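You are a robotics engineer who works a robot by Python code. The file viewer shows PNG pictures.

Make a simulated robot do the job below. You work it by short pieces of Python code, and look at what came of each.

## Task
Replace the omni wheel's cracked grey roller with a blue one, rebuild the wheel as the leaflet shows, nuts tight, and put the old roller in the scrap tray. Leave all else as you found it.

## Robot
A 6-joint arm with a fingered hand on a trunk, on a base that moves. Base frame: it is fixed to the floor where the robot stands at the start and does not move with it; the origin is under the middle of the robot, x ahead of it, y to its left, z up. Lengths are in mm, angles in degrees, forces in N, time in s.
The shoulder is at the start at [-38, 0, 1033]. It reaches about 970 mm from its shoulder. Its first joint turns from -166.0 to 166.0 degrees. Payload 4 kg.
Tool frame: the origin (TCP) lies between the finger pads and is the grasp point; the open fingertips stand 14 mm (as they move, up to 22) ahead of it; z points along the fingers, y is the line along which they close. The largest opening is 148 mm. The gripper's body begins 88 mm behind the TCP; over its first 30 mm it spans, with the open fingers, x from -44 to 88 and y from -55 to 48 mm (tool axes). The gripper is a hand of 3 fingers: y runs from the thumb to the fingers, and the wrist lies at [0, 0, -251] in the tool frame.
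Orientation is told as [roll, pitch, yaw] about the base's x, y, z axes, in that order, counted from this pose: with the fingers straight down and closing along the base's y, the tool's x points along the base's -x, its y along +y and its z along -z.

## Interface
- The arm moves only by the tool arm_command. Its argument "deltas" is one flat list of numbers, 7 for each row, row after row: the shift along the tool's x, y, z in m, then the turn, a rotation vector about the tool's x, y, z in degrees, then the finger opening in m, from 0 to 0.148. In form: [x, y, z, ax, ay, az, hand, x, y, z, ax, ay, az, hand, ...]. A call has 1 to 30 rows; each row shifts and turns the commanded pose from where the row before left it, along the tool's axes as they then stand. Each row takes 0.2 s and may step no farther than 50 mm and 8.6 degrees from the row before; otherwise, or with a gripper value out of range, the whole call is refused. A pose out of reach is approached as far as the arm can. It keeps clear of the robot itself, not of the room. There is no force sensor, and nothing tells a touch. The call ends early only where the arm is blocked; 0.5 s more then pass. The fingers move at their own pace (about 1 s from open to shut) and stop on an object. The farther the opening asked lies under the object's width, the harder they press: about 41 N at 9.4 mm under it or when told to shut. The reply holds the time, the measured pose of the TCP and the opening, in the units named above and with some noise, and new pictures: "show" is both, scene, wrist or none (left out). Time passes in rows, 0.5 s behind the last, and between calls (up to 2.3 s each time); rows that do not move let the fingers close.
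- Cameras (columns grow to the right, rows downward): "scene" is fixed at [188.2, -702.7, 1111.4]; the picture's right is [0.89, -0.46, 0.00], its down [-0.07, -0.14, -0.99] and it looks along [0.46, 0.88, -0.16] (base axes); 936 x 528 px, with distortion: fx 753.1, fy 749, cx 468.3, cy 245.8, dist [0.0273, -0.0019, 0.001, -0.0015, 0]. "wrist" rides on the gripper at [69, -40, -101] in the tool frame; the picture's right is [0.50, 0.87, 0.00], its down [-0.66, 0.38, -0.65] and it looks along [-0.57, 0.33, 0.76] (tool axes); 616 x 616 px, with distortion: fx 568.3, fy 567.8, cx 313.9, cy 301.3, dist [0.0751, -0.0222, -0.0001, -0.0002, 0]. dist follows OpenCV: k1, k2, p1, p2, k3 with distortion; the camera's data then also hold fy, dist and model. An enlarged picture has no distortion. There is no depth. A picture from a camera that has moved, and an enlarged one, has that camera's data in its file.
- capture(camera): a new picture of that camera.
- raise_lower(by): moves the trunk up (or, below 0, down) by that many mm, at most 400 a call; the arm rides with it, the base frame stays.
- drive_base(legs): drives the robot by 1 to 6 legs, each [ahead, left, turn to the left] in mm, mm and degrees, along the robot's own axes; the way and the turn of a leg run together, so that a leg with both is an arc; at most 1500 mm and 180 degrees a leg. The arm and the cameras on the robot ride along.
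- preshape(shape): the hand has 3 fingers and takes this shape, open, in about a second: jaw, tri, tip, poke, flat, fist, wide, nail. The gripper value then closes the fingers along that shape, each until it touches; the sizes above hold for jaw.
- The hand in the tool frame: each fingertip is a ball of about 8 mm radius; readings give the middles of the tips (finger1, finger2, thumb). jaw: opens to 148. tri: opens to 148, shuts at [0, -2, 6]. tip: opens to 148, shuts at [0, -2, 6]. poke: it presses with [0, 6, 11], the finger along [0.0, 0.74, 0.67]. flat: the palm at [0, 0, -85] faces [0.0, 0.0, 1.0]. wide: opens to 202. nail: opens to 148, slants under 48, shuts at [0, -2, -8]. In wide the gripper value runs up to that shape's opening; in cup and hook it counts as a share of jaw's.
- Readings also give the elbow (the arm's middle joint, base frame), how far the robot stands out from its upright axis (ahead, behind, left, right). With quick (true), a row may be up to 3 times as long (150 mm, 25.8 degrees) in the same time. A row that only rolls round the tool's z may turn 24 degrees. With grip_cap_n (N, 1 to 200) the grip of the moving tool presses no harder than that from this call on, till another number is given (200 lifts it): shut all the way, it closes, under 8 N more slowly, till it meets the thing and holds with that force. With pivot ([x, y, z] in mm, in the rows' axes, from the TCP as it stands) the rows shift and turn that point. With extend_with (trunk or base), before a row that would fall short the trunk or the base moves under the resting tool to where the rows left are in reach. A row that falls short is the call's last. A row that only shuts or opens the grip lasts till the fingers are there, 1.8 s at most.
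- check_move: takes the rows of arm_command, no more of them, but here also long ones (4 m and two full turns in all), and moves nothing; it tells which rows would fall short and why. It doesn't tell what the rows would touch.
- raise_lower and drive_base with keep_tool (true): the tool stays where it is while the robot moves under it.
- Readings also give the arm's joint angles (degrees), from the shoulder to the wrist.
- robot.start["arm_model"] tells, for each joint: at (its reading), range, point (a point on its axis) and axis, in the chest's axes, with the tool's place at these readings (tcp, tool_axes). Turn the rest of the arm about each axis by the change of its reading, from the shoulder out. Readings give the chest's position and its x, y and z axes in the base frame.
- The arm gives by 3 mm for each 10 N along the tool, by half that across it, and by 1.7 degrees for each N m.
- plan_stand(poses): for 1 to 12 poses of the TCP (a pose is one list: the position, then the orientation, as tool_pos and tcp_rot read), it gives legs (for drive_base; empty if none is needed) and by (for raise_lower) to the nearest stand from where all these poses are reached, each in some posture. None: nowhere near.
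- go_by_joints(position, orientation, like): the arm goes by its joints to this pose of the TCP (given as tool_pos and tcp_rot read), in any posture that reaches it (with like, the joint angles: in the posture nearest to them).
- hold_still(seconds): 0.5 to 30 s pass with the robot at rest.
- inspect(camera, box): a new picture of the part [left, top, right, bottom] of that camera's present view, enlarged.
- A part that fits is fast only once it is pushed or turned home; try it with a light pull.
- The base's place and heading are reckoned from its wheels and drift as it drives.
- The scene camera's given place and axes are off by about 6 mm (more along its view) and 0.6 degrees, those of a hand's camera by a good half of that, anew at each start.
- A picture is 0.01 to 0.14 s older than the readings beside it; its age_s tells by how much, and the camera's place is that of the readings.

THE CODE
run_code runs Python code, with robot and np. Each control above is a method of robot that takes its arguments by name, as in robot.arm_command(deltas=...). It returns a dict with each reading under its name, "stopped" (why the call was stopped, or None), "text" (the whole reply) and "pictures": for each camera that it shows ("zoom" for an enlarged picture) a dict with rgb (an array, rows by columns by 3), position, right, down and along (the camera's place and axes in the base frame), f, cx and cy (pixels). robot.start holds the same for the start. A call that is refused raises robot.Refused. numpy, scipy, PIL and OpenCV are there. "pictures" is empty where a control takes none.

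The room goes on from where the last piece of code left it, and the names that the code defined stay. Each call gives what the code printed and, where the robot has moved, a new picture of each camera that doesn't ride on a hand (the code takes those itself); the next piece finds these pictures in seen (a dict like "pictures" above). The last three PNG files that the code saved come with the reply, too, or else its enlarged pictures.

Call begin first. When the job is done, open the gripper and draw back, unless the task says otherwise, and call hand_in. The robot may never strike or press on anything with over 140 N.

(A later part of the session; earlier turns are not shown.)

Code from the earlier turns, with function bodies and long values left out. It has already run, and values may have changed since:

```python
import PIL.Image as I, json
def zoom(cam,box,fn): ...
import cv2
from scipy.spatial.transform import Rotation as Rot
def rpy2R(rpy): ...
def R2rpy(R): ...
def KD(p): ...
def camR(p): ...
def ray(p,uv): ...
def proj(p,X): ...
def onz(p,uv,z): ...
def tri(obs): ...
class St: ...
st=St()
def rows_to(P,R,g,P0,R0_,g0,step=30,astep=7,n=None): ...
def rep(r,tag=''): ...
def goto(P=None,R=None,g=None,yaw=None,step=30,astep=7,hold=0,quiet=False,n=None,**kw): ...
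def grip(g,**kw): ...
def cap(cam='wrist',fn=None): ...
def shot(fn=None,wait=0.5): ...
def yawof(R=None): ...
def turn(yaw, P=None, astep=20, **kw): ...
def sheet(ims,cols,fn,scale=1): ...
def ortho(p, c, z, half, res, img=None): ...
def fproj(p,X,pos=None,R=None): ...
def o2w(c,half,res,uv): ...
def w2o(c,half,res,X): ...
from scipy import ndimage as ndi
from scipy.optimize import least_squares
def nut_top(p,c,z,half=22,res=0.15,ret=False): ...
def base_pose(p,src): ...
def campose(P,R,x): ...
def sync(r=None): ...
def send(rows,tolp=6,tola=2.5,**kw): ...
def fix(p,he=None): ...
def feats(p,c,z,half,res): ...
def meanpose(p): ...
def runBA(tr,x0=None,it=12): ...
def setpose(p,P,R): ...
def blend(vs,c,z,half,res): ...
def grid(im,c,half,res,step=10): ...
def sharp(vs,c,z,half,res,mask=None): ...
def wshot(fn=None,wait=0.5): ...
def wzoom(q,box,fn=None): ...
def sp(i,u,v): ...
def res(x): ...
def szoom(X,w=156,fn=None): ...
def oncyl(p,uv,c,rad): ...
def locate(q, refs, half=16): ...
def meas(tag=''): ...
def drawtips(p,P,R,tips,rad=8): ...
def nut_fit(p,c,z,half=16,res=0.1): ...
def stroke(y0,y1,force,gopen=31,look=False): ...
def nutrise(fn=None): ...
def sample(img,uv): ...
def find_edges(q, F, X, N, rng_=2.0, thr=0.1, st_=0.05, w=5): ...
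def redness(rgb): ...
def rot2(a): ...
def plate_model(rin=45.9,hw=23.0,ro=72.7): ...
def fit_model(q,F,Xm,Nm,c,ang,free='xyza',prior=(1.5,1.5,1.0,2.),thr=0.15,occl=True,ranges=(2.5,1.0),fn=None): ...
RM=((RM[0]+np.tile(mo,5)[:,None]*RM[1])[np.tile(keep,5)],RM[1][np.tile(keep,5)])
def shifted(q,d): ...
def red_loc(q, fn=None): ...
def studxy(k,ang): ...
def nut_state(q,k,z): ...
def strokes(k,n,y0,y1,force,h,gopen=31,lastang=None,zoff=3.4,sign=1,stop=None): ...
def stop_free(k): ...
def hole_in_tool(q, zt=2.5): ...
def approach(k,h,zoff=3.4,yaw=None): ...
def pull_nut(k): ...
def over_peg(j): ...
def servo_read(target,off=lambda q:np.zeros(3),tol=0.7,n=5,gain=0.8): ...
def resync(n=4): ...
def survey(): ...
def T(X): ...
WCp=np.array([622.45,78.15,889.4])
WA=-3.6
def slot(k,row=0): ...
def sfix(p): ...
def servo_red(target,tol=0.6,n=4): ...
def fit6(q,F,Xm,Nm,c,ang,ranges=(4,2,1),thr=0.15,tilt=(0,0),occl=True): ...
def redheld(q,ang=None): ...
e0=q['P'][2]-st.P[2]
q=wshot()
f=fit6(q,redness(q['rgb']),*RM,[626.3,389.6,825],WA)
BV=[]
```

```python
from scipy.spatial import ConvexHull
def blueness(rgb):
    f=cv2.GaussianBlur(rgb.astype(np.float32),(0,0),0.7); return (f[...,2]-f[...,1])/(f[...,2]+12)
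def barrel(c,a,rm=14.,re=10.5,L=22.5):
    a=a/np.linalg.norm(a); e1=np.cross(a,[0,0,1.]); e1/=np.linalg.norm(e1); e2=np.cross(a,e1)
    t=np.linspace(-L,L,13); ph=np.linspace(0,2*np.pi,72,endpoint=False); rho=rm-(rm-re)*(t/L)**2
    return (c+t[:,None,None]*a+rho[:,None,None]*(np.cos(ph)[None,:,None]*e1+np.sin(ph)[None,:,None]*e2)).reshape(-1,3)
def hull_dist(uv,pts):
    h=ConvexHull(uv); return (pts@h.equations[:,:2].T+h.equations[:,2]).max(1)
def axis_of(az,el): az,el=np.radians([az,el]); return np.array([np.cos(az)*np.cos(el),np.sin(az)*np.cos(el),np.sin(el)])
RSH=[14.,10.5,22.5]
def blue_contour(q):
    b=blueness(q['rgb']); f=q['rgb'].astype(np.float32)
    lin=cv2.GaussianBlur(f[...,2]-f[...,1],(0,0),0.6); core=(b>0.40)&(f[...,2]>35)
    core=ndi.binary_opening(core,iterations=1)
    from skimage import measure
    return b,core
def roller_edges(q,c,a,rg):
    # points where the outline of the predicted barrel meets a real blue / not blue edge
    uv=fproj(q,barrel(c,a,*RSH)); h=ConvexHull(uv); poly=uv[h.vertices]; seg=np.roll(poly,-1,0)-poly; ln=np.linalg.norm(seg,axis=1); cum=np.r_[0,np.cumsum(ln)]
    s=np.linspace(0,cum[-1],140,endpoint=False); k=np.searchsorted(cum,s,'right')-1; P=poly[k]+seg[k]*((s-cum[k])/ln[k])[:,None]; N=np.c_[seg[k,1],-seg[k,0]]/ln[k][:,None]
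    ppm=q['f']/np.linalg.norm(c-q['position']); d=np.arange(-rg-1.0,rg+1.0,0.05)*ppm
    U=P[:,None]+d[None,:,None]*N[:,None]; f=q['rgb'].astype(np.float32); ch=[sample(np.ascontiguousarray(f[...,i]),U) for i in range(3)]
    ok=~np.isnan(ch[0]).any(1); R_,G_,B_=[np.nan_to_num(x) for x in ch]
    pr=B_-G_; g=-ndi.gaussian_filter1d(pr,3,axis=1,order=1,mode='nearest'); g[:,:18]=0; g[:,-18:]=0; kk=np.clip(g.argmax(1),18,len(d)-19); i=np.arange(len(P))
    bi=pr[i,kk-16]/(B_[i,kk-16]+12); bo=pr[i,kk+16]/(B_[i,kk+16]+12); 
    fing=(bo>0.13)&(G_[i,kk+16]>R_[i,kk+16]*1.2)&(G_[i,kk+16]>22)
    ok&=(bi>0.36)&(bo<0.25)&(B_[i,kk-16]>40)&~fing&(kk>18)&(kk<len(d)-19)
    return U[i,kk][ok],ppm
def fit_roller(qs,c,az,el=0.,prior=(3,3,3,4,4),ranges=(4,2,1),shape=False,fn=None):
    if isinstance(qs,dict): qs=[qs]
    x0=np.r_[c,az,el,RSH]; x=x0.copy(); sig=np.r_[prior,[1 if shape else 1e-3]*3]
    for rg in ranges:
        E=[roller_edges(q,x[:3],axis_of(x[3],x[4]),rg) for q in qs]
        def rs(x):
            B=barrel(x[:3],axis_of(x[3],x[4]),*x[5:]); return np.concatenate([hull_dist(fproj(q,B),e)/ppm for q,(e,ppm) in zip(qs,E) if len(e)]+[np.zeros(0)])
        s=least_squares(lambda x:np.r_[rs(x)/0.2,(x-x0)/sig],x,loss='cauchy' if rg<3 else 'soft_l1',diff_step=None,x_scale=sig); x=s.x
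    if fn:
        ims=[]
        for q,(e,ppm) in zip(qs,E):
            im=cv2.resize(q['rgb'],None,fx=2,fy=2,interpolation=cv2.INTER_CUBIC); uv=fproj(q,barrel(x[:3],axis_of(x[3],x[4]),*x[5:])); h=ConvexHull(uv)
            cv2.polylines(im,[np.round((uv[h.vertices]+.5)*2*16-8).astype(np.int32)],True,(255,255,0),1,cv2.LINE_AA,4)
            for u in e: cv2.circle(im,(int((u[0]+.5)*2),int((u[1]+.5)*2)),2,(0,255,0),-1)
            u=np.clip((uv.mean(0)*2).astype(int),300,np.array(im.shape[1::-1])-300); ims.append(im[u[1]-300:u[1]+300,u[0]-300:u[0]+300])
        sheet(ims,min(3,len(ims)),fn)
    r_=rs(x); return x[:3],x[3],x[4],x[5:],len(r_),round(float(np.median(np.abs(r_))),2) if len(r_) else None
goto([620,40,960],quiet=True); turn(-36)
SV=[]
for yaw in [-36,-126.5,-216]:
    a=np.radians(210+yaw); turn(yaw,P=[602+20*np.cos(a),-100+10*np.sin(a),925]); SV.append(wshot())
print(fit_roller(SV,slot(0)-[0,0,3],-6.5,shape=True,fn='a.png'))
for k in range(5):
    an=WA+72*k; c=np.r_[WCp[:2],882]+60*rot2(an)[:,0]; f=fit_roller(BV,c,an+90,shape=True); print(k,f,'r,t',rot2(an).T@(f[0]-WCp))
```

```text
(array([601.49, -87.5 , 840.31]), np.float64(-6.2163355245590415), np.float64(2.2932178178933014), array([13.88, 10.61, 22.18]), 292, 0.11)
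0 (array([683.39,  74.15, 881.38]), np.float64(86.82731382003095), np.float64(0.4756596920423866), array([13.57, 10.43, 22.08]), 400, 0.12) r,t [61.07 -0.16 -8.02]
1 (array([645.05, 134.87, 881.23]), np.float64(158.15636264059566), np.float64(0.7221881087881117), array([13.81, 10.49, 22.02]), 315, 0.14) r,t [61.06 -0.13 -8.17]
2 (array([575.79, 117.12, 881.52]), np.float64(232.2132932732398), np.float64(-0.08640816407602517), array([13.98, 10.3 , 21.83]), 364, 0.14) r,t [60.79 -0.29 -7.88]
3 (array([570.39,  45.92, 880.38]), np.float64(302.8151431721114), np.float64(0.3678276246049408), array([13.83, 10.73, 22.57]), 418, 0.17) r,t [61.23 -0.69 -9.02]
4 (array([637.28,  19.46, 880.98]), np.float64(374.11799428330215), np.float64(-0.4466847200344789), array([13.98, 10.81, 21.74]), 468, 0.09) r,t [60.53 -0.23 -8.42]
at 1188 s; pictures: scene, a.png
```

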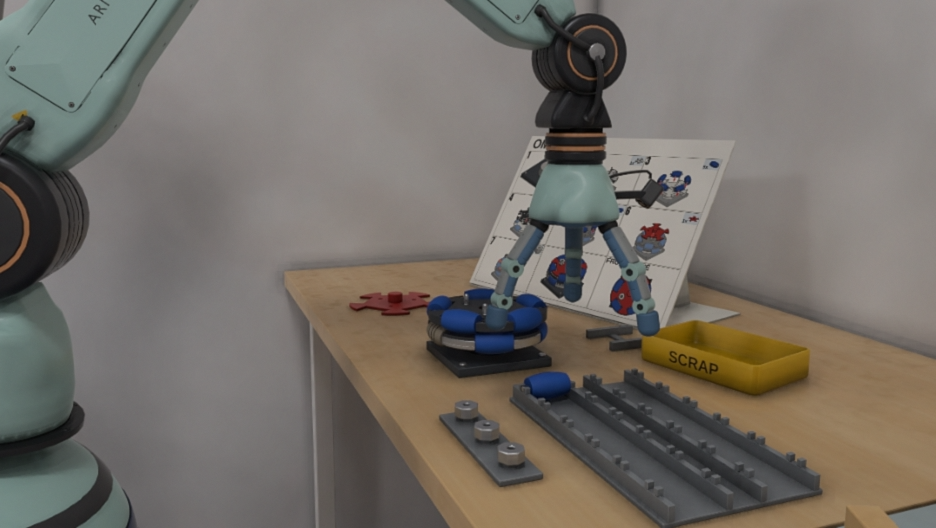

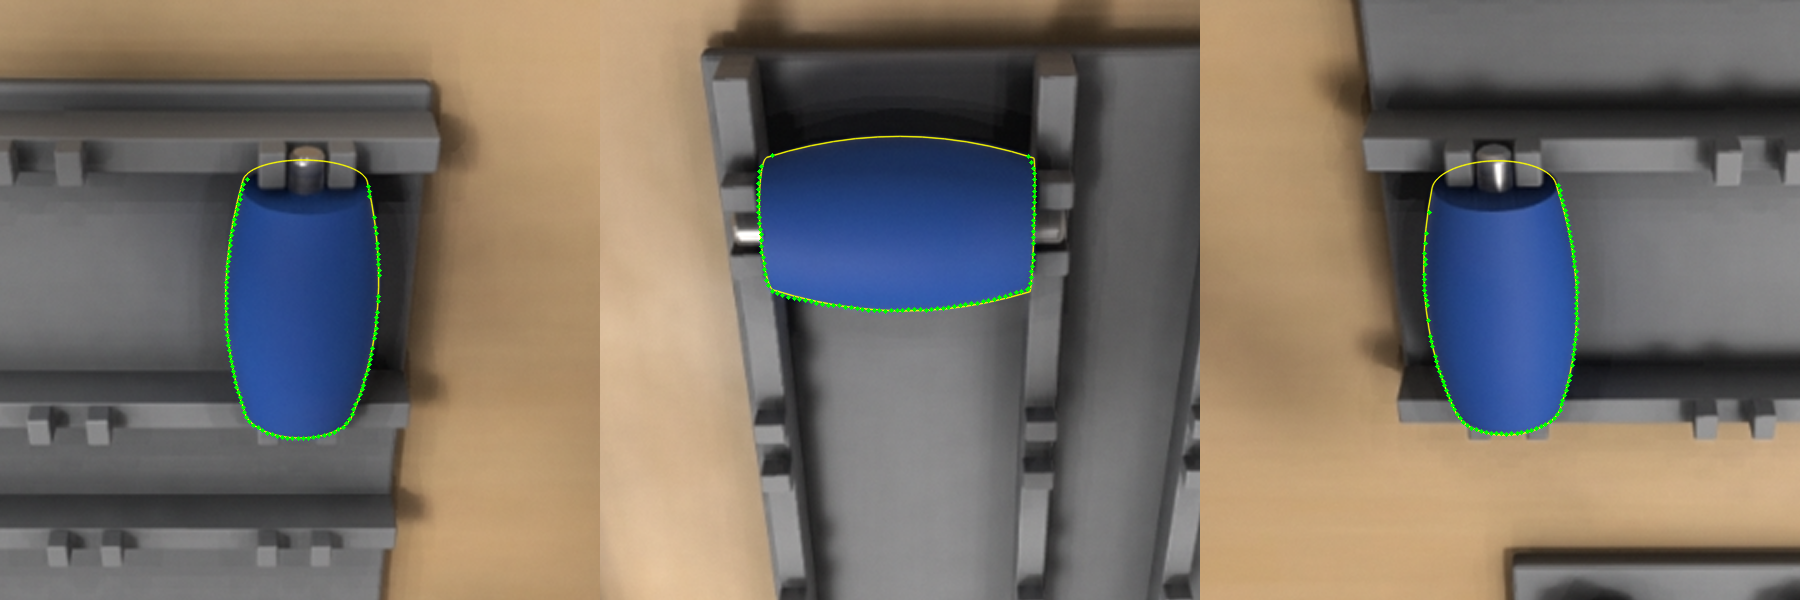

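```python
RSH=[13.9,10.5,22.05]
SP=np.array([601.5,-87.5,841.0])
turn(-126.5,P=[603,-80,930]); grip(66); robot.hold_still(seconds=0.5)
nn=rot2(83.5)[:,0]; tgt=SP+14*nn+[0,0,10.5]
goto(tgt+[0,0,25],quiet=True,step=15)
def roller_rel(q,c,az,el=0,fn=None,prior=(2,2,1,3,3),ranges=(3,1.5,1)):
    f=fit_roller(q,c,az,el,prior=prior,ranges=ranges,fn=fn); return f
q=wshot(); f=roller_rel(q,SP,-6.5,prior=(2,2,0.5,2,0.5)); print(f,q['P']); 
goto(st.P+(f[0]*[1,1,0]+[0,0,841]+14*nn+[0,0,10.5])-q['P'],step=6)
q=wshot('b.png'); f=roller_rel(q,SP,-6.5,prior=(2,2,0.5,2,0.5)); print(f,q['P'],q['R'].T@(f[0]-q['P']),q['tips'])
szoom(SP+[0,0,15],w=200,fn='a.png');
```

```text
grip 66.4 tips [[35.7, 19.7, 6.4], [-35.6, 20.4, 6.7], [-0.4, -43.0, 6.2]] pos [601.2, -80.3, 929.9] [-0.1, 0.3, -126.9]
(array([601.64, -87.74, 840.53]), np.float64(-6.083500389540477), np.float64(0.012919003475085615), array([13.9 , 10.5 , 22.05]), 91, 0.05) [602.54 -74.56 875.5 ]
 t=1195.9 pos [603.3, -72.4, 850.7] rot [-0.1, 0.3, -126.9] g 66.1 err [-0.47  0.47 -1.8 ] j [9.0, 20.2, 0.0, 107.8, 2.9, 41.5, 25.7] 
(array([601.19, -87.46, 840.85]), np.float64(-6.2887585426567085), np.float64(-0.11662379673731128), array([13.9 , 10.5 , 22.05]), 79, 0.06) [602.99 -72.5  851.38] [-13.09   7.55  10.46] [[ 35.9  19.6   5.8]
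 [-35.6  20.4   6.7]
 [  0.  -41.3   5.3]]
at 1196 s; pictures: scene, b.png, a.png
```

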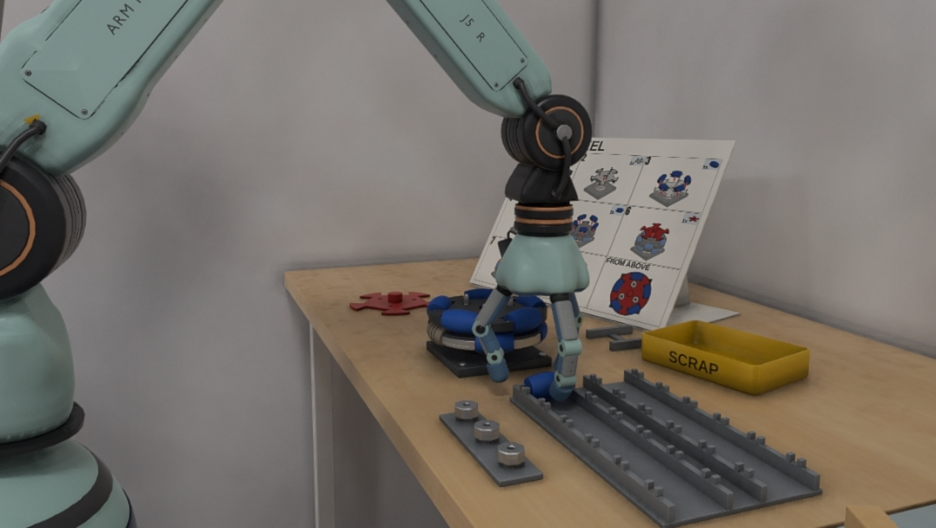

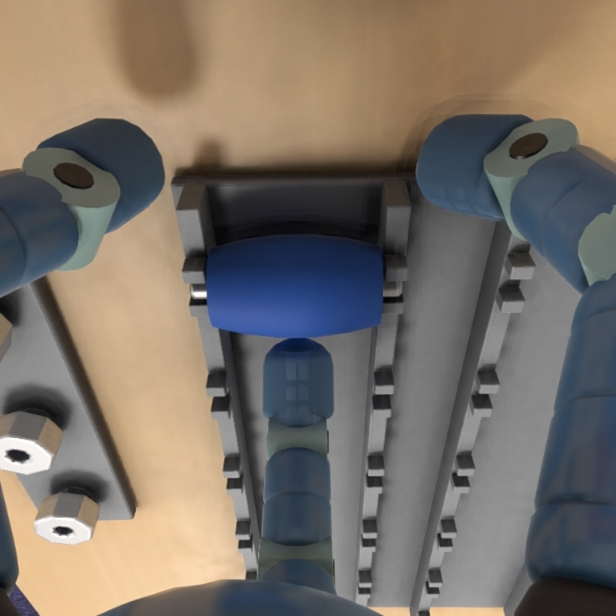

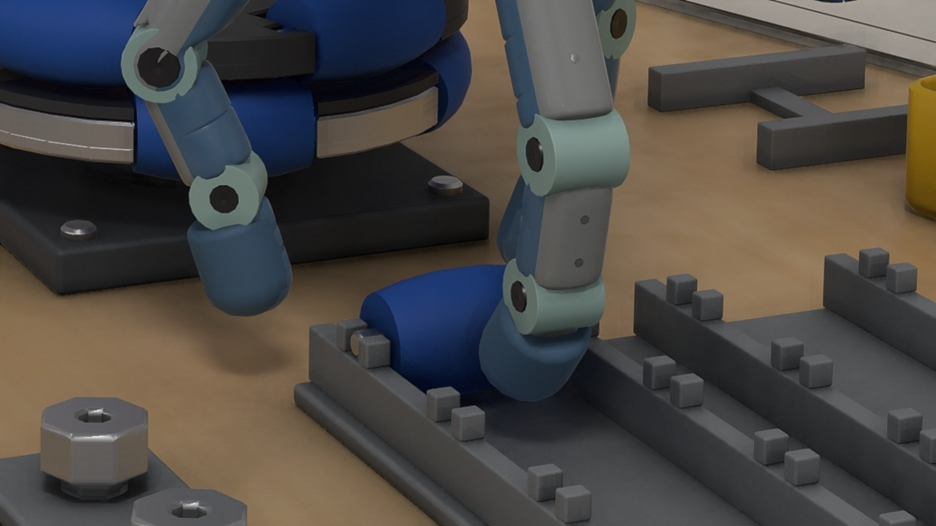

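```python
ims=[]
for g in [54,44,32,20,0]:
    send([[0]*6+[g/1000]],grip_cap_n=6); q=wshot(); f=roller_rel(q,SP,-6.5,prior=(2,2,1,2,1)); ims.append(q['rgb'])
    print(g,'w',st.last['grip_width'],'r',np.hypot(*q['tips'].T[:2]),'z',q['tips'][:,2],'P',q['P'],'roller',f[0],f[4:])
sheet(ims,3,'a.png')
```

```text
54 w 53.3 r [34.59 35.44 34.9 ] z [6.2 6.1 6.7] P [603.   -72.51 851.44] roller [601.28 -86.98 840.87] (73, 0.05)
44 w 43.0 r [29.25 32.43 28.7 ] z [5.7 7.6 5.5] P [603.87 -73.73 851.69] roller [602.28 -87.09 840.76] (71, 0.05)
32 w 36.4 r [17.45 30.27 18.8 ] z [3.2 6.1 3.2] P [603.17 -74.2  851.69] roller [602.12 -86.73 840.52] (57, 0.05)
20 w 34.4 r [17.45 31.42 19.44] z [3.2 6.  4. ] P [603.18 -74.2  851.8 ] roller [601.72 -86.68 840.54] (55, 0.05)
0 w 34.7 r [17.45 30.85 19.44] z [3.2 6.5 4. ] P [603.17 -74.2  851.74] roller [602.05 -86.75 840.52] (54, 0.05)
at 1218 s; pictures: scene, a.png
```

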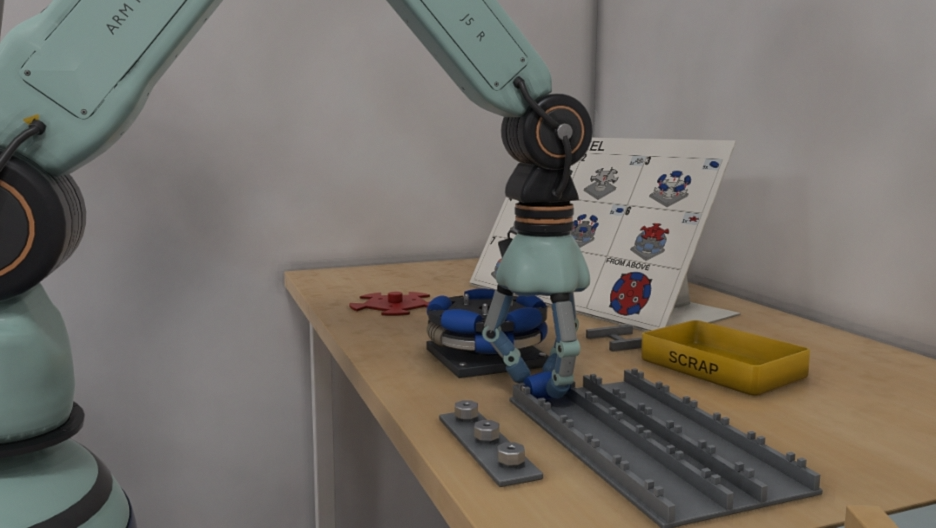

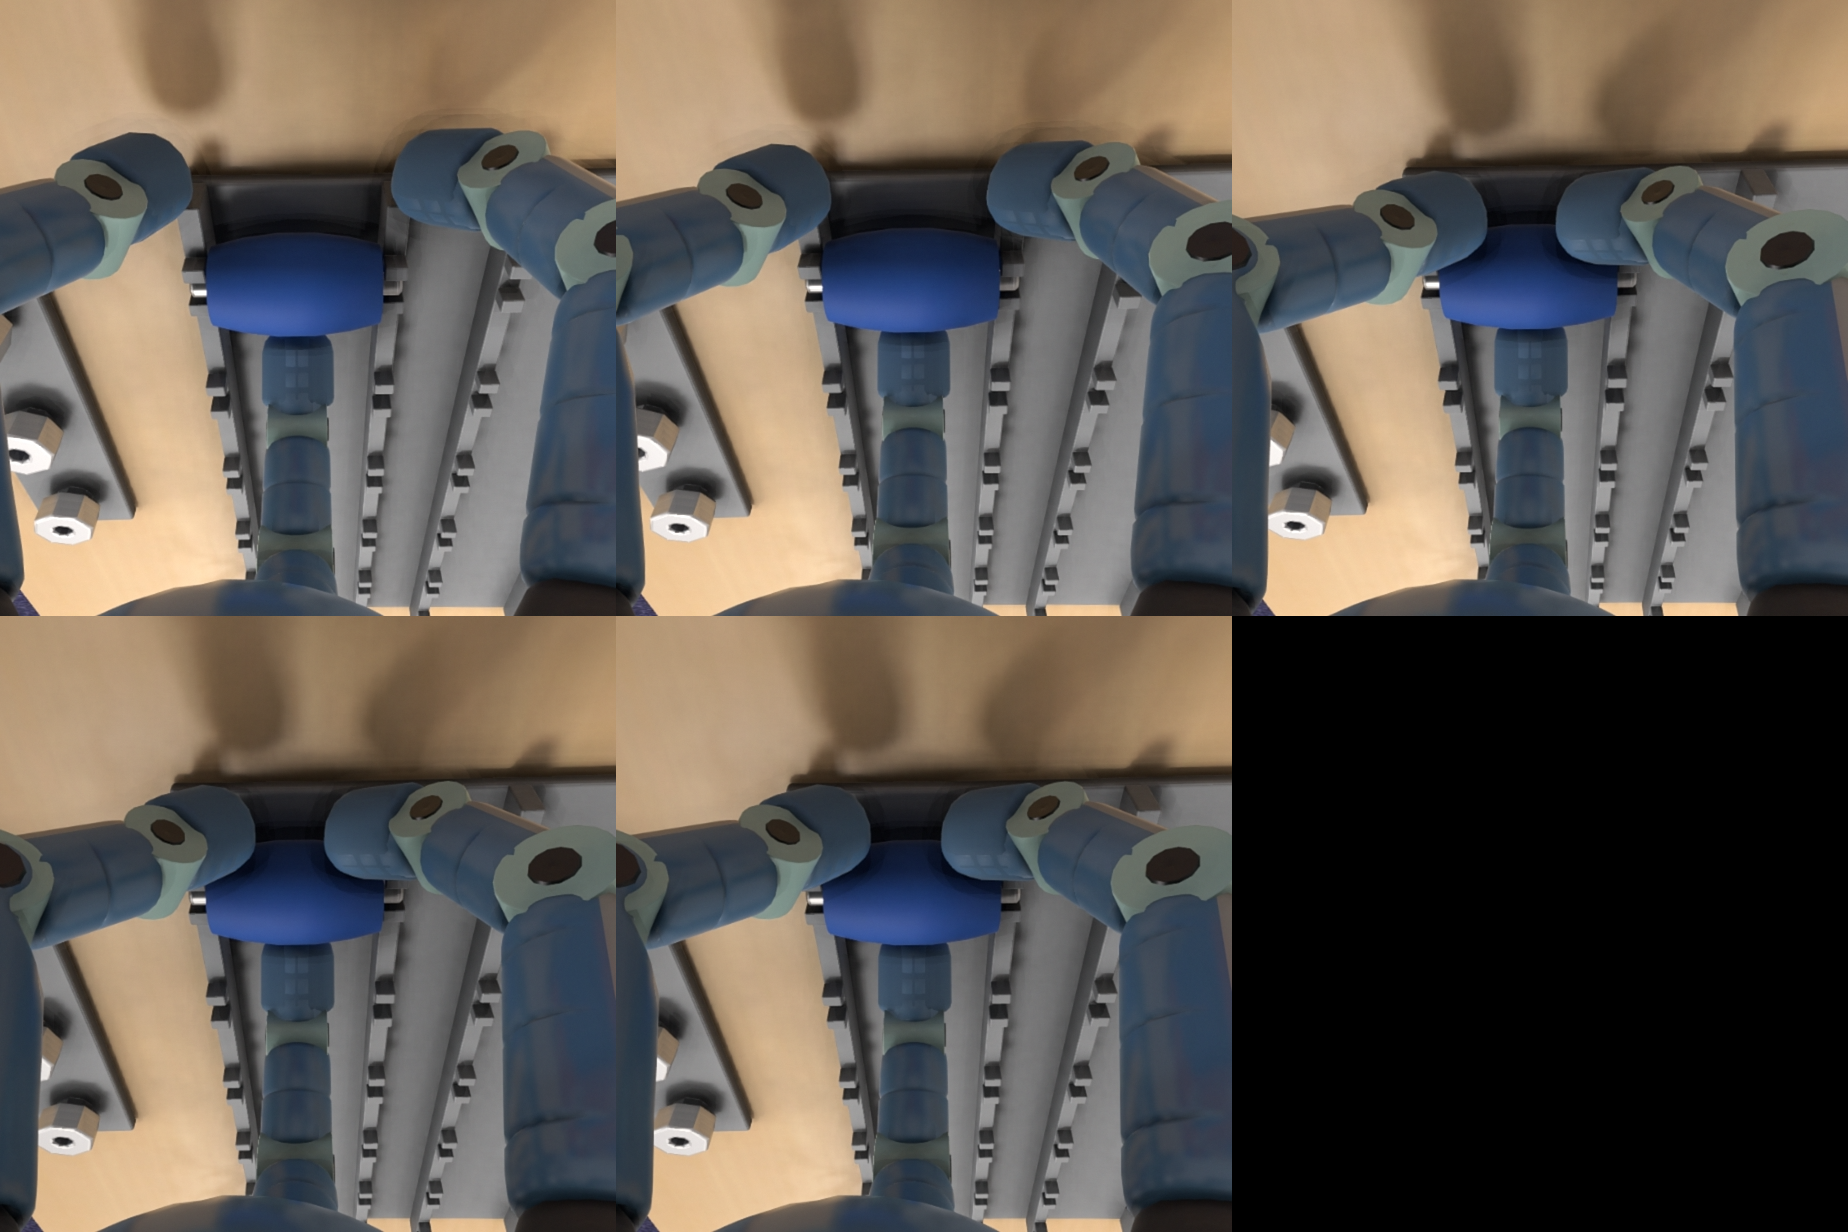

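```python
ims=[];c=SP.copy()
for dz in [1.5,1.5,2]:
    goto(st.P+[0,0,dz],n=2,quiet=True); q=wshot(); f=roller_rel(q,c,-6.5,prior=(2,2,2,3,3)); c=f[0]; ims.append(q['rgb'])
    print('w',st.last['grip_width'],'r',np.hypot(*q['tips'].T[:2]),'z',q['tips'][:,2],'P',q['P'],'roller',f[:3],f[4:],'in tool',q['R'].T@(c-q['P']))
sheet(ims,3,'a.png'); szoom(SP+[0,0,10],w=156,fn='b.png');
```

```text
w 34.6 r [17.45 29.72 19.44] z [3.2 6.2 4. ] P [603.19 -75.27 852.63] roller (array([602.25, -87.07, 841.11]), np.float64(-6.351115105691928), np.float64(-0.2774438214710841)) (56, 0.05) in tool [-10.02   6.33  11.51]
w 33.9 r [17.45 29.38 19.44] z [3.2 5.9 4. ] P [602.89 -75.06 855.04] roller (array([601.65, -86.89, 840.87]), np.float64(-6.45547841674076), np.float64(-0.4119462644190042)) (54, 0.05) in tool [-10.21   6.12  14.16]
w 35.4 r [19.06 29.38 19.9 ] z [2.8 5.9 4.2] P [602.85 -73.88 857.18] roller (array([601.88, -86.64, 841.33]), np.float64(-6.500412058296019), np.float64(-0.35585441959697095)) (55, 0.06) in tool [-10.81   6.87  15.84]
at 1226 s; pictures: scene, a.png, b.png
```

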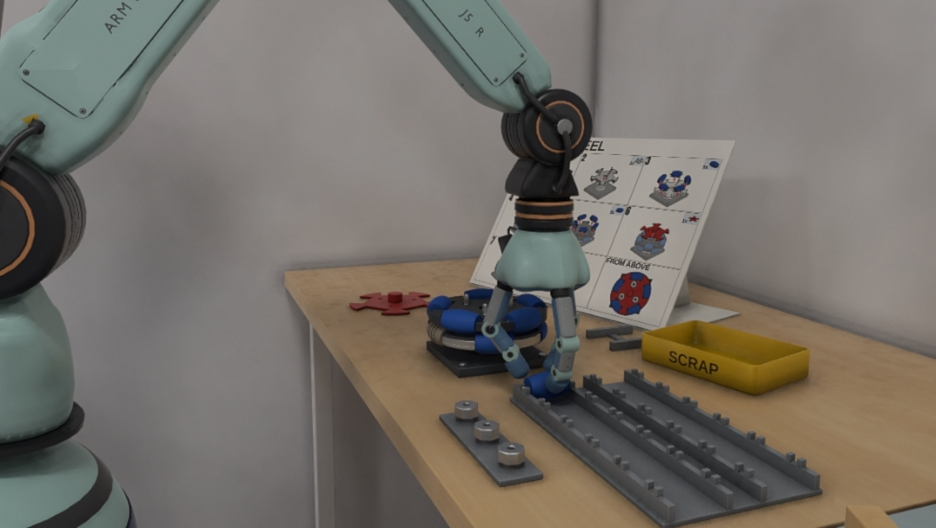

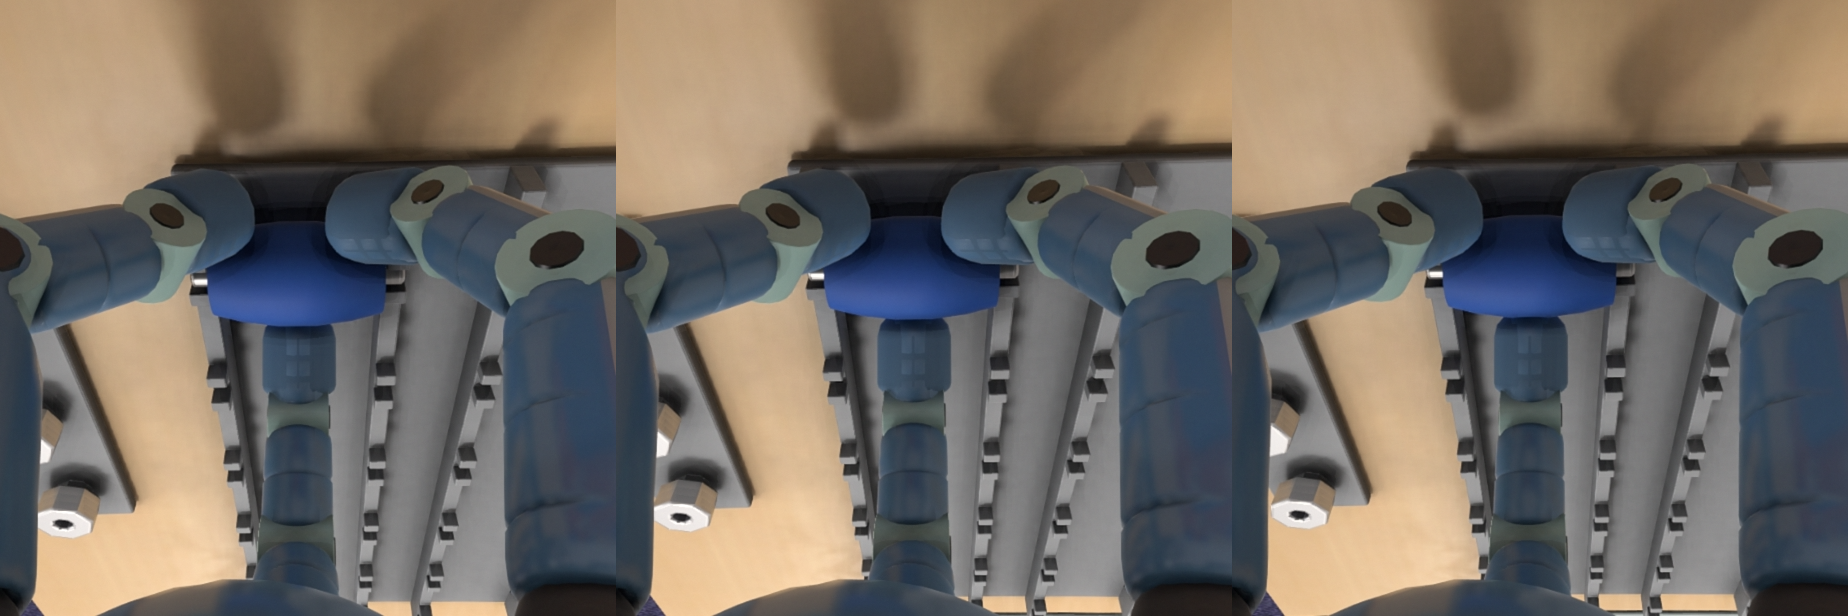

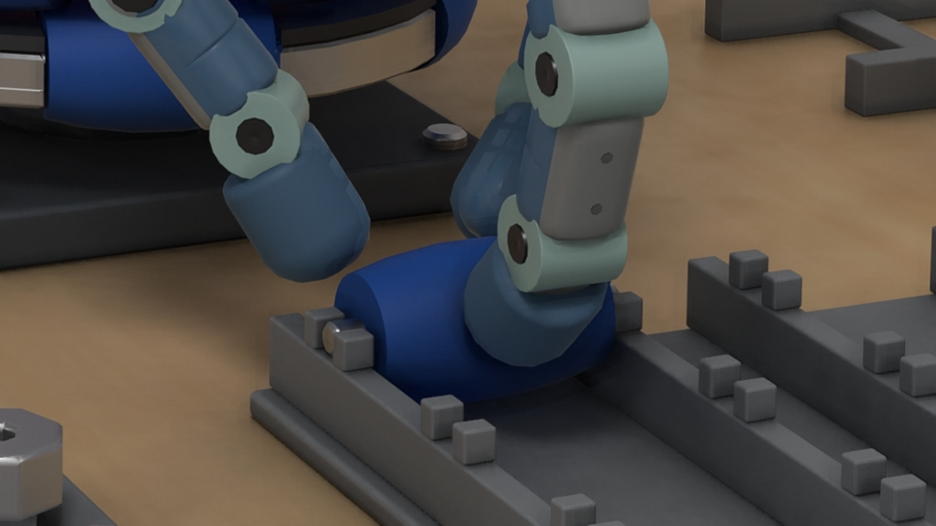

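```python
def gpose(c,naz,tau,D=8.,E=8.5):
    n=rot2(naz)[:,0]; psi=naz+150
    R=Rot.from_rotvec(np.cross([0,0,1.],n)*tau,degrees=True).as_matrix()@rpy2R([0,0,psi])
    f2=np.array([-0.866,0.5,0]); return np.array(c,float)-R@(D*f2+[0,0,E]),R
def inhand(q,c):
    v=q['R'].T@(c-q['P']); return np.array([v@[-0.866,0.5,0],v@[0.5,0.866,0],v[2]])
def tipinfo(q): return 'w %.1f r %s z %s'%(st.last['grip_width'],np.round(np.hypot(*q['tips'].T[:2]),1),q['tips'][:,2])
grip(52); goto(st.P+[0,0,15],quiet=True)
P,R=gpose(SP,83.5,-14); goto(P+[0,0,18],R=R,astep=5)
q=wshot(); f=roller_rel(q,SP,-6.5,prior=(2,2,0.5,2,0.5)); print(f,inhand(q,f[0]))
P,R=gpose(f[0],83.5,-14); goto(st.P+P-q['P'],step=5,quiet=True)
q=wshot(); f=roller_rel(q,SP,-6.5,prior=(2,2,0.5,2,0.5)); print(f[0],inhand(q,f[0]),tipinfo(q)); ims=[q['rgb']]
send([[0]*6+[0]],grip_cap_n=6); q=wshot(wait=1); f=roller_rel(q,SP,-6.5,prior=(2,2,1,2,1)); print(f[0],inhand(q,f[0]),tipinfo(q)); ims.append(q['rgb']); c=f[0]
for dz in [2,2]:
    goto(st.P+[0,0,dz],n=2,quiet=True); q=wshot(); f=roller_rel(q,c+[0,0,dz/2],-6.5,prior=(2,2,2,3,3)); c=f[0]; print(f[:3],inhand(q,f[0]),tipinfo(q))
ims.append(q['rgb']); sheet(ims,3,'a.png'); szoom(SP+[0,0,10],w=156,fn='b.png');
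```

```text
grip 52.9 tips [[28.4, 16.4, 5.4], [-30.5, 16.9, 5.4], [-0.2, -34.0, 6.4]] pos [602.5, -72.6, 854.8] [-0.1, 0.3, -127.0]
 t=1231.1 pos [600.1, -82.2, 868.1] rot [-6.8, 12.3, -127.5] g 52.8 err [-2.05 -0.37 -1.08] j [17.9, 20.3, 0.0, 106.3, 23.2, 48.2, 2.6] 
(array([601.7 , -86.39, 841.72]), np.float64(-6.401332090115344), np.float64(0.07289651833917855), array([13.9 , 10.5 , 22.05]), 105, 0.05) [ 9.83  1.46 25.21]
[601.74 -87.23 841.56] [ 8.43 -0.38  7.14] w 52.8 r [32.8 33.5 34. ] z [5.4 6.6 6.4]
[601.17 -88.47 841.6 ] [ 9.75 -0.77  6.64] w 27.2 r [16.5 28.4 17.1] z [4.6 5.7 5.1]
(array([601.48, -87.89, 843.33]), np.float64(-6.326507597571462), np.float64(0.055012695028209685)) [10.06 -0.79  6.61] w 26.8 r [15.9 28.4 16.6] z [4.8 5.7 4.8]
(array([602.14, -88.31, 845.18]), np.float64(-6.587493455737436), np.float64(0.12667842684600078)) [10.11 -0.5   6.36] w 27.2 r [15.5 28.4 16.6] z [4.6 5.7 4.8]
at 1239 s; pictures: scene, a.png, b.png
```

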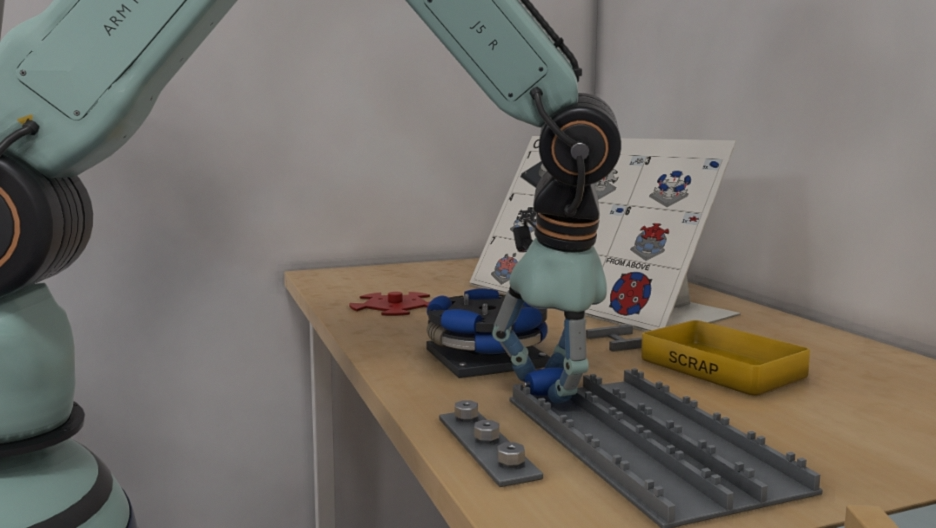

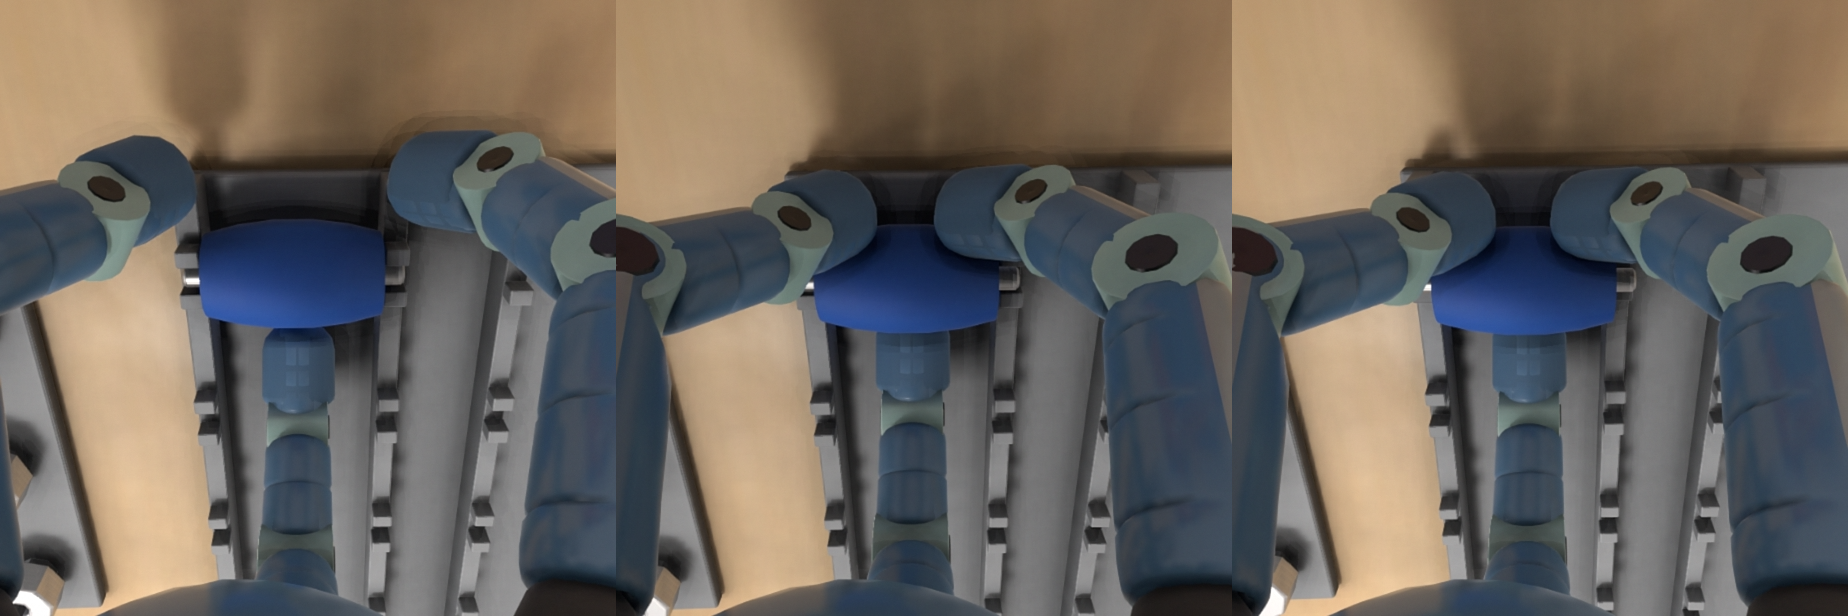

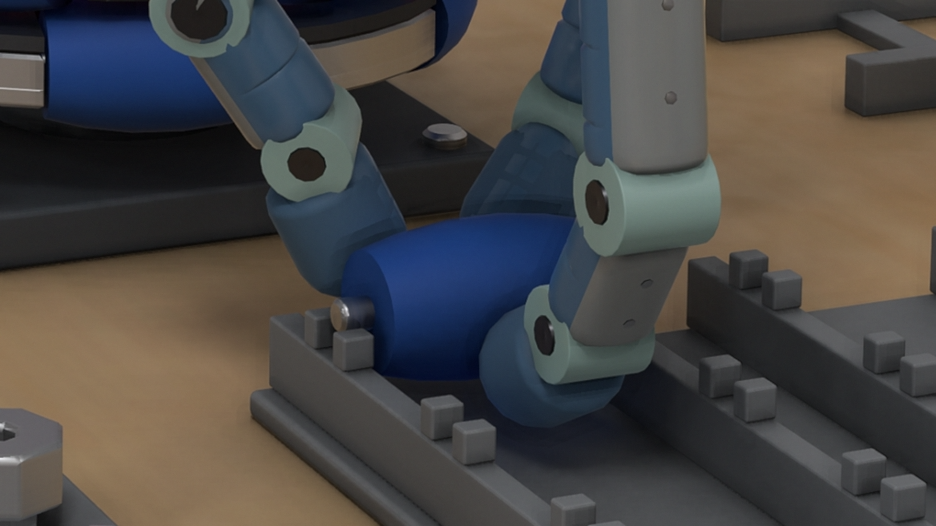

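```python
goto(st.P+[0,0,-3.3],n=3,quiet=True); grip(52)
for E in [11.5,14]:
    q=wshot(); f=roller_rel(q,SP,-6.5,prior=(2,2,0.5,2,0.5)); print('rest',f[0],inhand(q,f[0]))
    P,R=gpose(f[0],83.5,-14,D=8.5,E=E); goto(st.P+P-q['P'],step=5,quiet=True)
    q=wshot(); f=roller_rel(q,SP,-6.5,prior=(2,2,0.5,2,0.5)); print('before',f[0],inhand(q,f[0]),tipinfo(q))
    send([[0]*6+[0]],grip_cap_n=6); q=wshot(wait=1); f=roller_rel(q,SP,-6.5,prior=(2,2,1,2,1)); print('shut',f[0],inhand(q,f[0]),tipinfo(q)); c=f[0]
    for dz in [1.5,1.5,0,0]:
        goto(st.P+[0,0,dz],n=2,quiet=True); q=wshot(wait=1.5); f=roller_rel(q,c+[0,0,dz/2],-6.5,prior=(2,2,2,3,3)); c=f[0]; print('  up',f[0],inhand(q,f[0]),tipinfo(q))
    goto(st.P+[0,0,-2.6],n=3,quiet=True); grip(52)
q=wshot('a.png')
```

```text
grip 51.8 tips [[28.4, 17.2, 5.5], [-29.6, 17.4, 5.9], [0.0, -34.9, 6.6]] pos [602.7, -78.7, 852.6] [-6.9, 12.3, -127.4]
rest [602.25 -86.4  841.57] [ 9.34 -0.61  8.26]
before [601.83 -87.23 840.35] [ 7.99  0.1  10.63] w 51.5 r [33.2 33.5 34.9] z [5.5 6.4 6.6]
shut [601.75 -87.42 840.15] [ 8.59  0.26 11.11] w 25.8 r [16.8 26.2 17.2] z [5.1 5.7 5. ]
  up [603.23 -87.66 841.88] [ 8.73  0.48 11.19] w 25.8 r [18.1 26.2 17.2] z [4.8 5.7 5. ]
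  up [601.78 -87.75 842.95] [ 8.89  0.48 11.36] w 25.7 r [18.1 26.2 17.2] z [4.8 5.7 5. ]
  up [601.75 -87.77 842.98] [ 8.91  0.45 11.38] w 25.7 r [18.1 26.2 17.2] z [4.8 5.7 5. ]
  up [601.79 -87.75 843.04] [ 8.86  0.48 11.33] w 25.7 r [18.1 26.2 17.2] z [4.8 5.7 5. ]
grip 51.1 tips [[29.4, 17.7, 5.4], [-30.6, 17.0, 5.9], [0.0, -34.4, 5.6]] pos [601.8, -81.2, 855.3] [-6.9, 12.3, -127.4]
rest [601.95 -87.37 841.23] [ 8.89  0.28 11.54]
before [601.11 -86.82 840.68] [ 8.39 -0.08 13.23] w 51.0 r [34.3 35.  34.4] z [5.4 5.9 5.6]
shut [601.05 -87.7  840.39] [ 9.31 -0.04 13.25] w 23.1 r [16.  27.2 16.2] z [4.7 5.2 4.9]
  up [601.77 -87.56 842.09] [ 9.48  0.17 13.27] w 23.3 r [15.  27.1 15.2] z [5.3 6.2 5.2]
  up [602.07 -87.43 844.48] [ 9.5   0.24 13.24] w 23.3 r [14.8 27.8 15.2] z [5.4 6.5 5.2]
  up [602.07 -87.47 844.42] [ 9.56  0.25 13.29] w 23.3 r [14.8 27.8 15.2] z [5.4 6.5 5.2]
  up [602.08 -87.42 844.52] [ 9.49  0.26 13.2 ] w 23.3 r [14.8 27.8 15.2] z [5.4 6.5 5.2]
grip 52.9 tips [[28.9, 16.7, 5.8], [-30.5, 18.7, 6.5], [-0.2, -33.7, 6.0]] pos [602.2, -82.5, 857.5] [-6.9, 12.3, -127.4]
at 1271 s; pictures: scene, a.png
```

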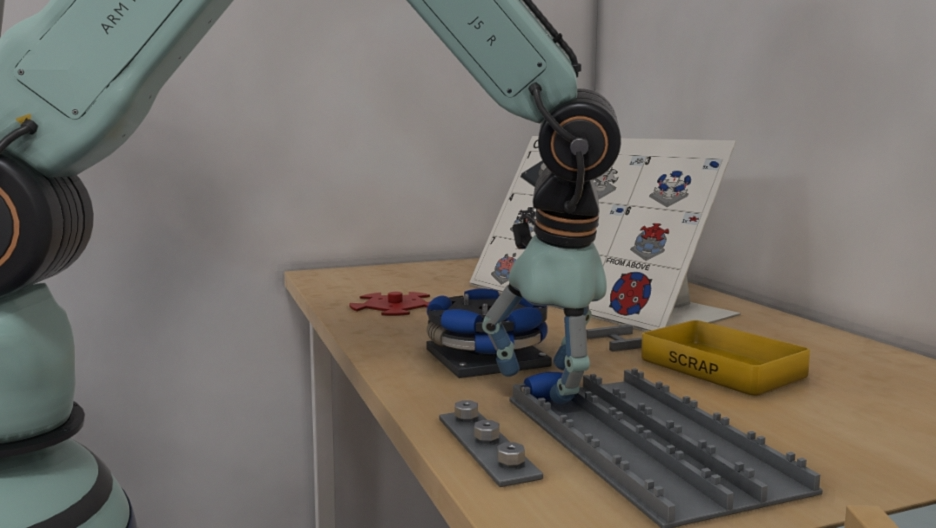

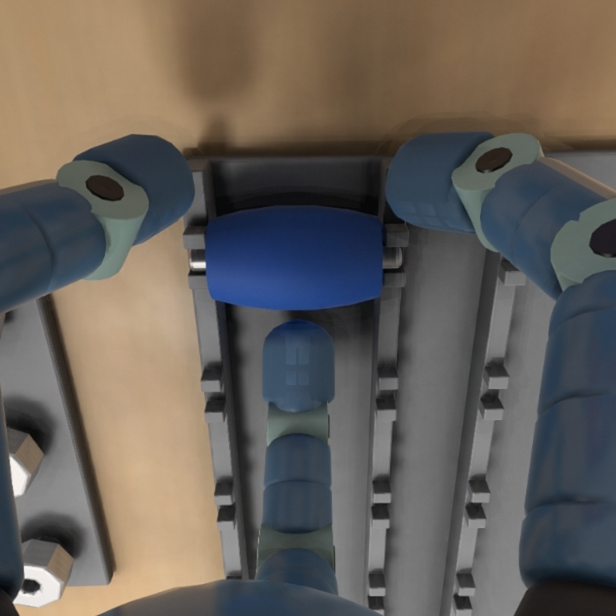

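```python
goto(st.P+[0,0,40],quiet=True); goto([600,-80,950],R=rpy2R([0,0,-126.5]),quiet=True); st.yaw=-126.5
resync(2)
def upper(k,z=881.3,off=0): an=WA+72*k+off; return np.r_[WCp[:2],z]+61*rot2(an)[:,0],an
def wrapyaw(y): return (y-70)%360+70-360 if (y-70)%360>0 else y
def chk(poses):
    P0,R0_=st.P.copy(),st.R.copy(); rows=[]
    for P,R in poses:
        if np.isscalar(R):
            rows.append([0,0,0,0,0,-R,0.05]); R0_=R0_@Rot.from_rotvec([0,0,-R],degrees=True).as_matrix(); continue
        rows+=rows_to(P,R,50,P0,R0_,50,n=1); P0,R0_=P,R
    return robot.check_move(deltas=[float(x) for r in rows for x in r])['text']
for k,z,off in [(0,881.3,0),(1,881.3,0),(2,881.3,0),(3,881.3,0),(4,881.3,0),(2,858,36)]:
    c,an=upper(k,z,off); P,R=gpose(c,an+180,-26,8.5,12.5); y=wrapyaw(an-30)
    print(k,an,y,P,R2rpy(R)); print('   ',chk([(None,y-st.yaw),(P+[0,0,50],rpy2R([0,0,y])),(P+[0,0,50],R),(P,R)]))
```

```text
resync [-0.8   0.07 -3.08] [-0.01 -0.17 -0.17]
0 -3.6 -33.60000000000002 [681.17  74.46 896.26] [-13.71  22.31 -36.32]
    every row is in reach
fingertips at the last pose, as now bent (base frame): [[665.0, 105.0, 900.0], [708.0, 73.0, 878.0], [661.0, 46.0, 900.0]]
1 68.4 38.39999999999998 [644.11 132.86 896.26] [-13.71  22.31  35.68]
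    every row is in reach
fingertips at the last pose, as now bent (base frame): [[610.0, 127.0, 900.0], [653.0, 159.0, 878.0], [664.0, 105.0, 900.0]]
2 140.4 -249.6 [577.11 115.66 896.26] [-13.71  22.31 107.68]
    would fall short: row 2, 3, 4 (row 2: joint 6 at its end (1 is at the shoulder); short by 23.0 mm and 1.0 degrees; another posture of the arm reaches the last pose; with extend_with the robot looks for a place from which the rows are in reach)
fingertips at the last pose, as now bent (base frame): [[571.0, 82.0, 900.0], [555.0, 133.0, 878.0], [609.0, 127.0, 900.0]]
3 212.4 -177.6 [572.77  46.62 896.26] [-13.71  22.31 179.68]
    every row is in reach
fingertips at the last pose, as now bent (base frame): [[602.0, 31.0, 900.0], [549.0, 32.0, 878.0], [571.0, 81.0, 900.0]]
4 284.4 -105.60000000000002 [637.08  21.16 896.26] [ -13.71   22.31 -108.32]
    every row is in reach
fingertips at the last pose, as now bent (base frame): [[660.0, 45.0, 900.0], [643.0, -6.0, 878.0], [603.0, 31.0, 900.0]]
2 176.4 -213.6 [563.73  81.84 872.96] [-13.71  22.31 143.68]
    would fall short: row 4 (row 4: joint 6 at its end (1 is at the shoulder); short by 51.0 mm and 1.0 degrees; another posture of the arm reaches the last pose; with extend_with the robot looks for a place from which the rows are in reach)
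fingertips at the last pose, as now bent (base frame): [[579.0, 52.0, 877.0], [535.0, 83.0, 855.0], [583.0, 110.0, 877.0]]
at 1275 s; pictures: scene
```

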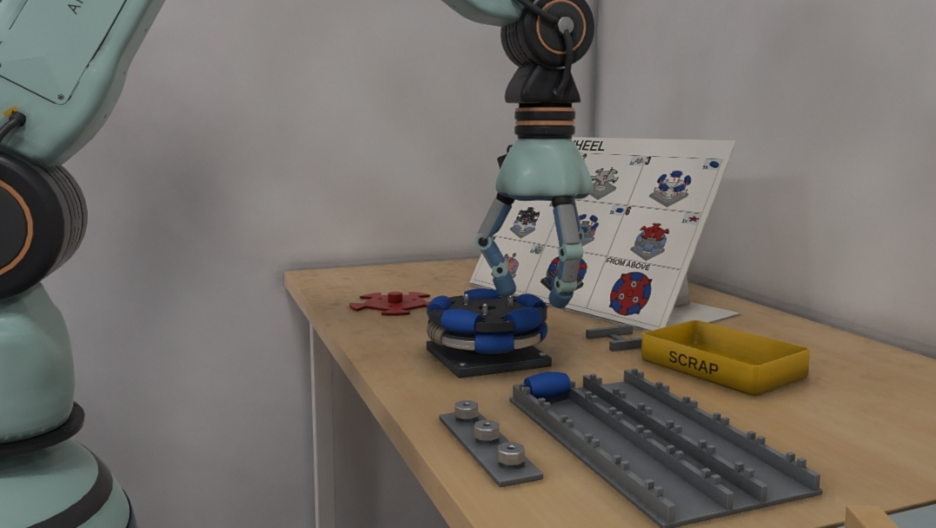

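```python
AM=robot.start['arm_model']
def fk(j,r=None):
    r=r or st.last; R=np.eye(3); t=np.zeros(3)
    for i in range(7):
        ax=np.array(AM['axis'][i],float)
        if not ax.any(): continue
        Q=Rot.from_rotvec(ax/np.linalg.norm(ax)*(j[i]-AM['at'][i]),degrees=True).as_matrix(); p=np.array(AM['point'][i]); t=t+R@(p-Q@p); R=R@Q
    C=np.array(r['chest axes']).T
    return np.array(r['chest position'])+C@(R@np.array(AM['tcp'])+t),C@R@np.array(AM['tool_axes']).T
print(fk(st.last['joint angles'])[0],st.last['tool_pos'],R2rpy(fk(st.last['joint angles'])[1]))
def ik(P,R,j0):
    def rs(x):
        p,Q=fk(np.r_[x[:2],0,x[2:]]); return np.r_[p-P,Rot.from_matrix(Q@R.T).as_rotvec(degrees=True)*4]
    s=least_squares(rs,np.r_[j0[:2],j0[3:]]); return np.r_[s.x[:2],0,s.x[2:]],s.cost
def jpath(poses,j0,n=8):
    P0,Q0=fk(j0); j=np.array(j0,float); out=[]
    for P,R in poses:
        dr=Rot.from_matrix(Q0.T@R).as_rotvec()
        for s in np.linspace(0,1,n+1)[1:]: j,c=ik(P0+(P-P0)*s,Q0@Rot.from_rotvec(dr*s).as_matrix(),j)
        out.append(j.copy()); P0,Q0=P,R
    return out
for k,z,off in [(0,881.3,0),(1,881.3,0),(2,881.3,0),(3,881.3,0),(4,881.3,0),(2,858,36)]:
    c,an=upper(k,z,off); P,R=gpose(c,an+180,-26,8.5,12.5); y=wrapyaw(an-30)
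    j0,_=ik(P+[0,0,50],rpy2R([0,0,y]),[-10,20,0,100,0,50,-y-83]); print(k,y,j0,jpath([(P+[0,0,50],R),(P,R)],j0))
```

```text
[599.86 -79.76 949.11] [598.7, -78.8, 948.7] [   0.24    0.1  -126.62]
0 -33.60000000000002 [ -8.38  22.48   0.    85.21  -1.75  61.8  -47.41] [array([ -6.28,  42.81,   0.  ,  51.98,   3.25, 100.28, -50.19]), array([ -6.19,  45.21,   0.  ,  55.69,   3.18,  94.17, -50.62])]
1 38.39999999999998 [ -15.69   19.1     0.     91.43   -3.33   59.27 -111.33] [array([-24.38,  31.85,   0.  ,  74.32, -22.11,  84.3 , -97.56]), array([-24.  ,  35.11,   0.  ,  77.08, -22.53,  78.6 , -95.58])]
2 -249.6 [-15.84   9.72   0.   106.61  -3.59  53.48 177.25] [array([-29.29,   5.8 ,   0.  , 118.96, -43.98,  44.53, 219.71]), array([-28.63,  11.12,   0.  , 121.56, -50.56,  38.77, 227.94])]
3 -177.6 [ -6.66   7.24   0.   109.94  -1.55  52.27  95.02] [array([  2.04,  -2.69,   0.  , 129.25,  36.38,  25.35,  54.81]), array([  1.97,   3.49,   0.  , 132.06,  51.84,  18.8 ,  38.21])]
4 -105.60000000000002 [-2.7  15.5   0.   96.83 -0.59 57.05 18.5 ] [array([ 9.52, 22.  ,  0.  , 90.71, 27.06, 70.31, -6.31]), array([ 9.35, 25.87,  0.  , 93.23, 28.31, 64.58, -9.38])]
2 -213.6 [-11.62   8.85   0.   112.27  -2.84  48.49 136.84] [array([-16.65,  -1.29,   0.  , 133.16, -41.54,  17.24, 176.98]), array([-16.18,   5.64,   0.  , 135.47, -71.46,  11.68, 207.45])]
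at 1275 s; pictures: none, as the robot has not moved
```

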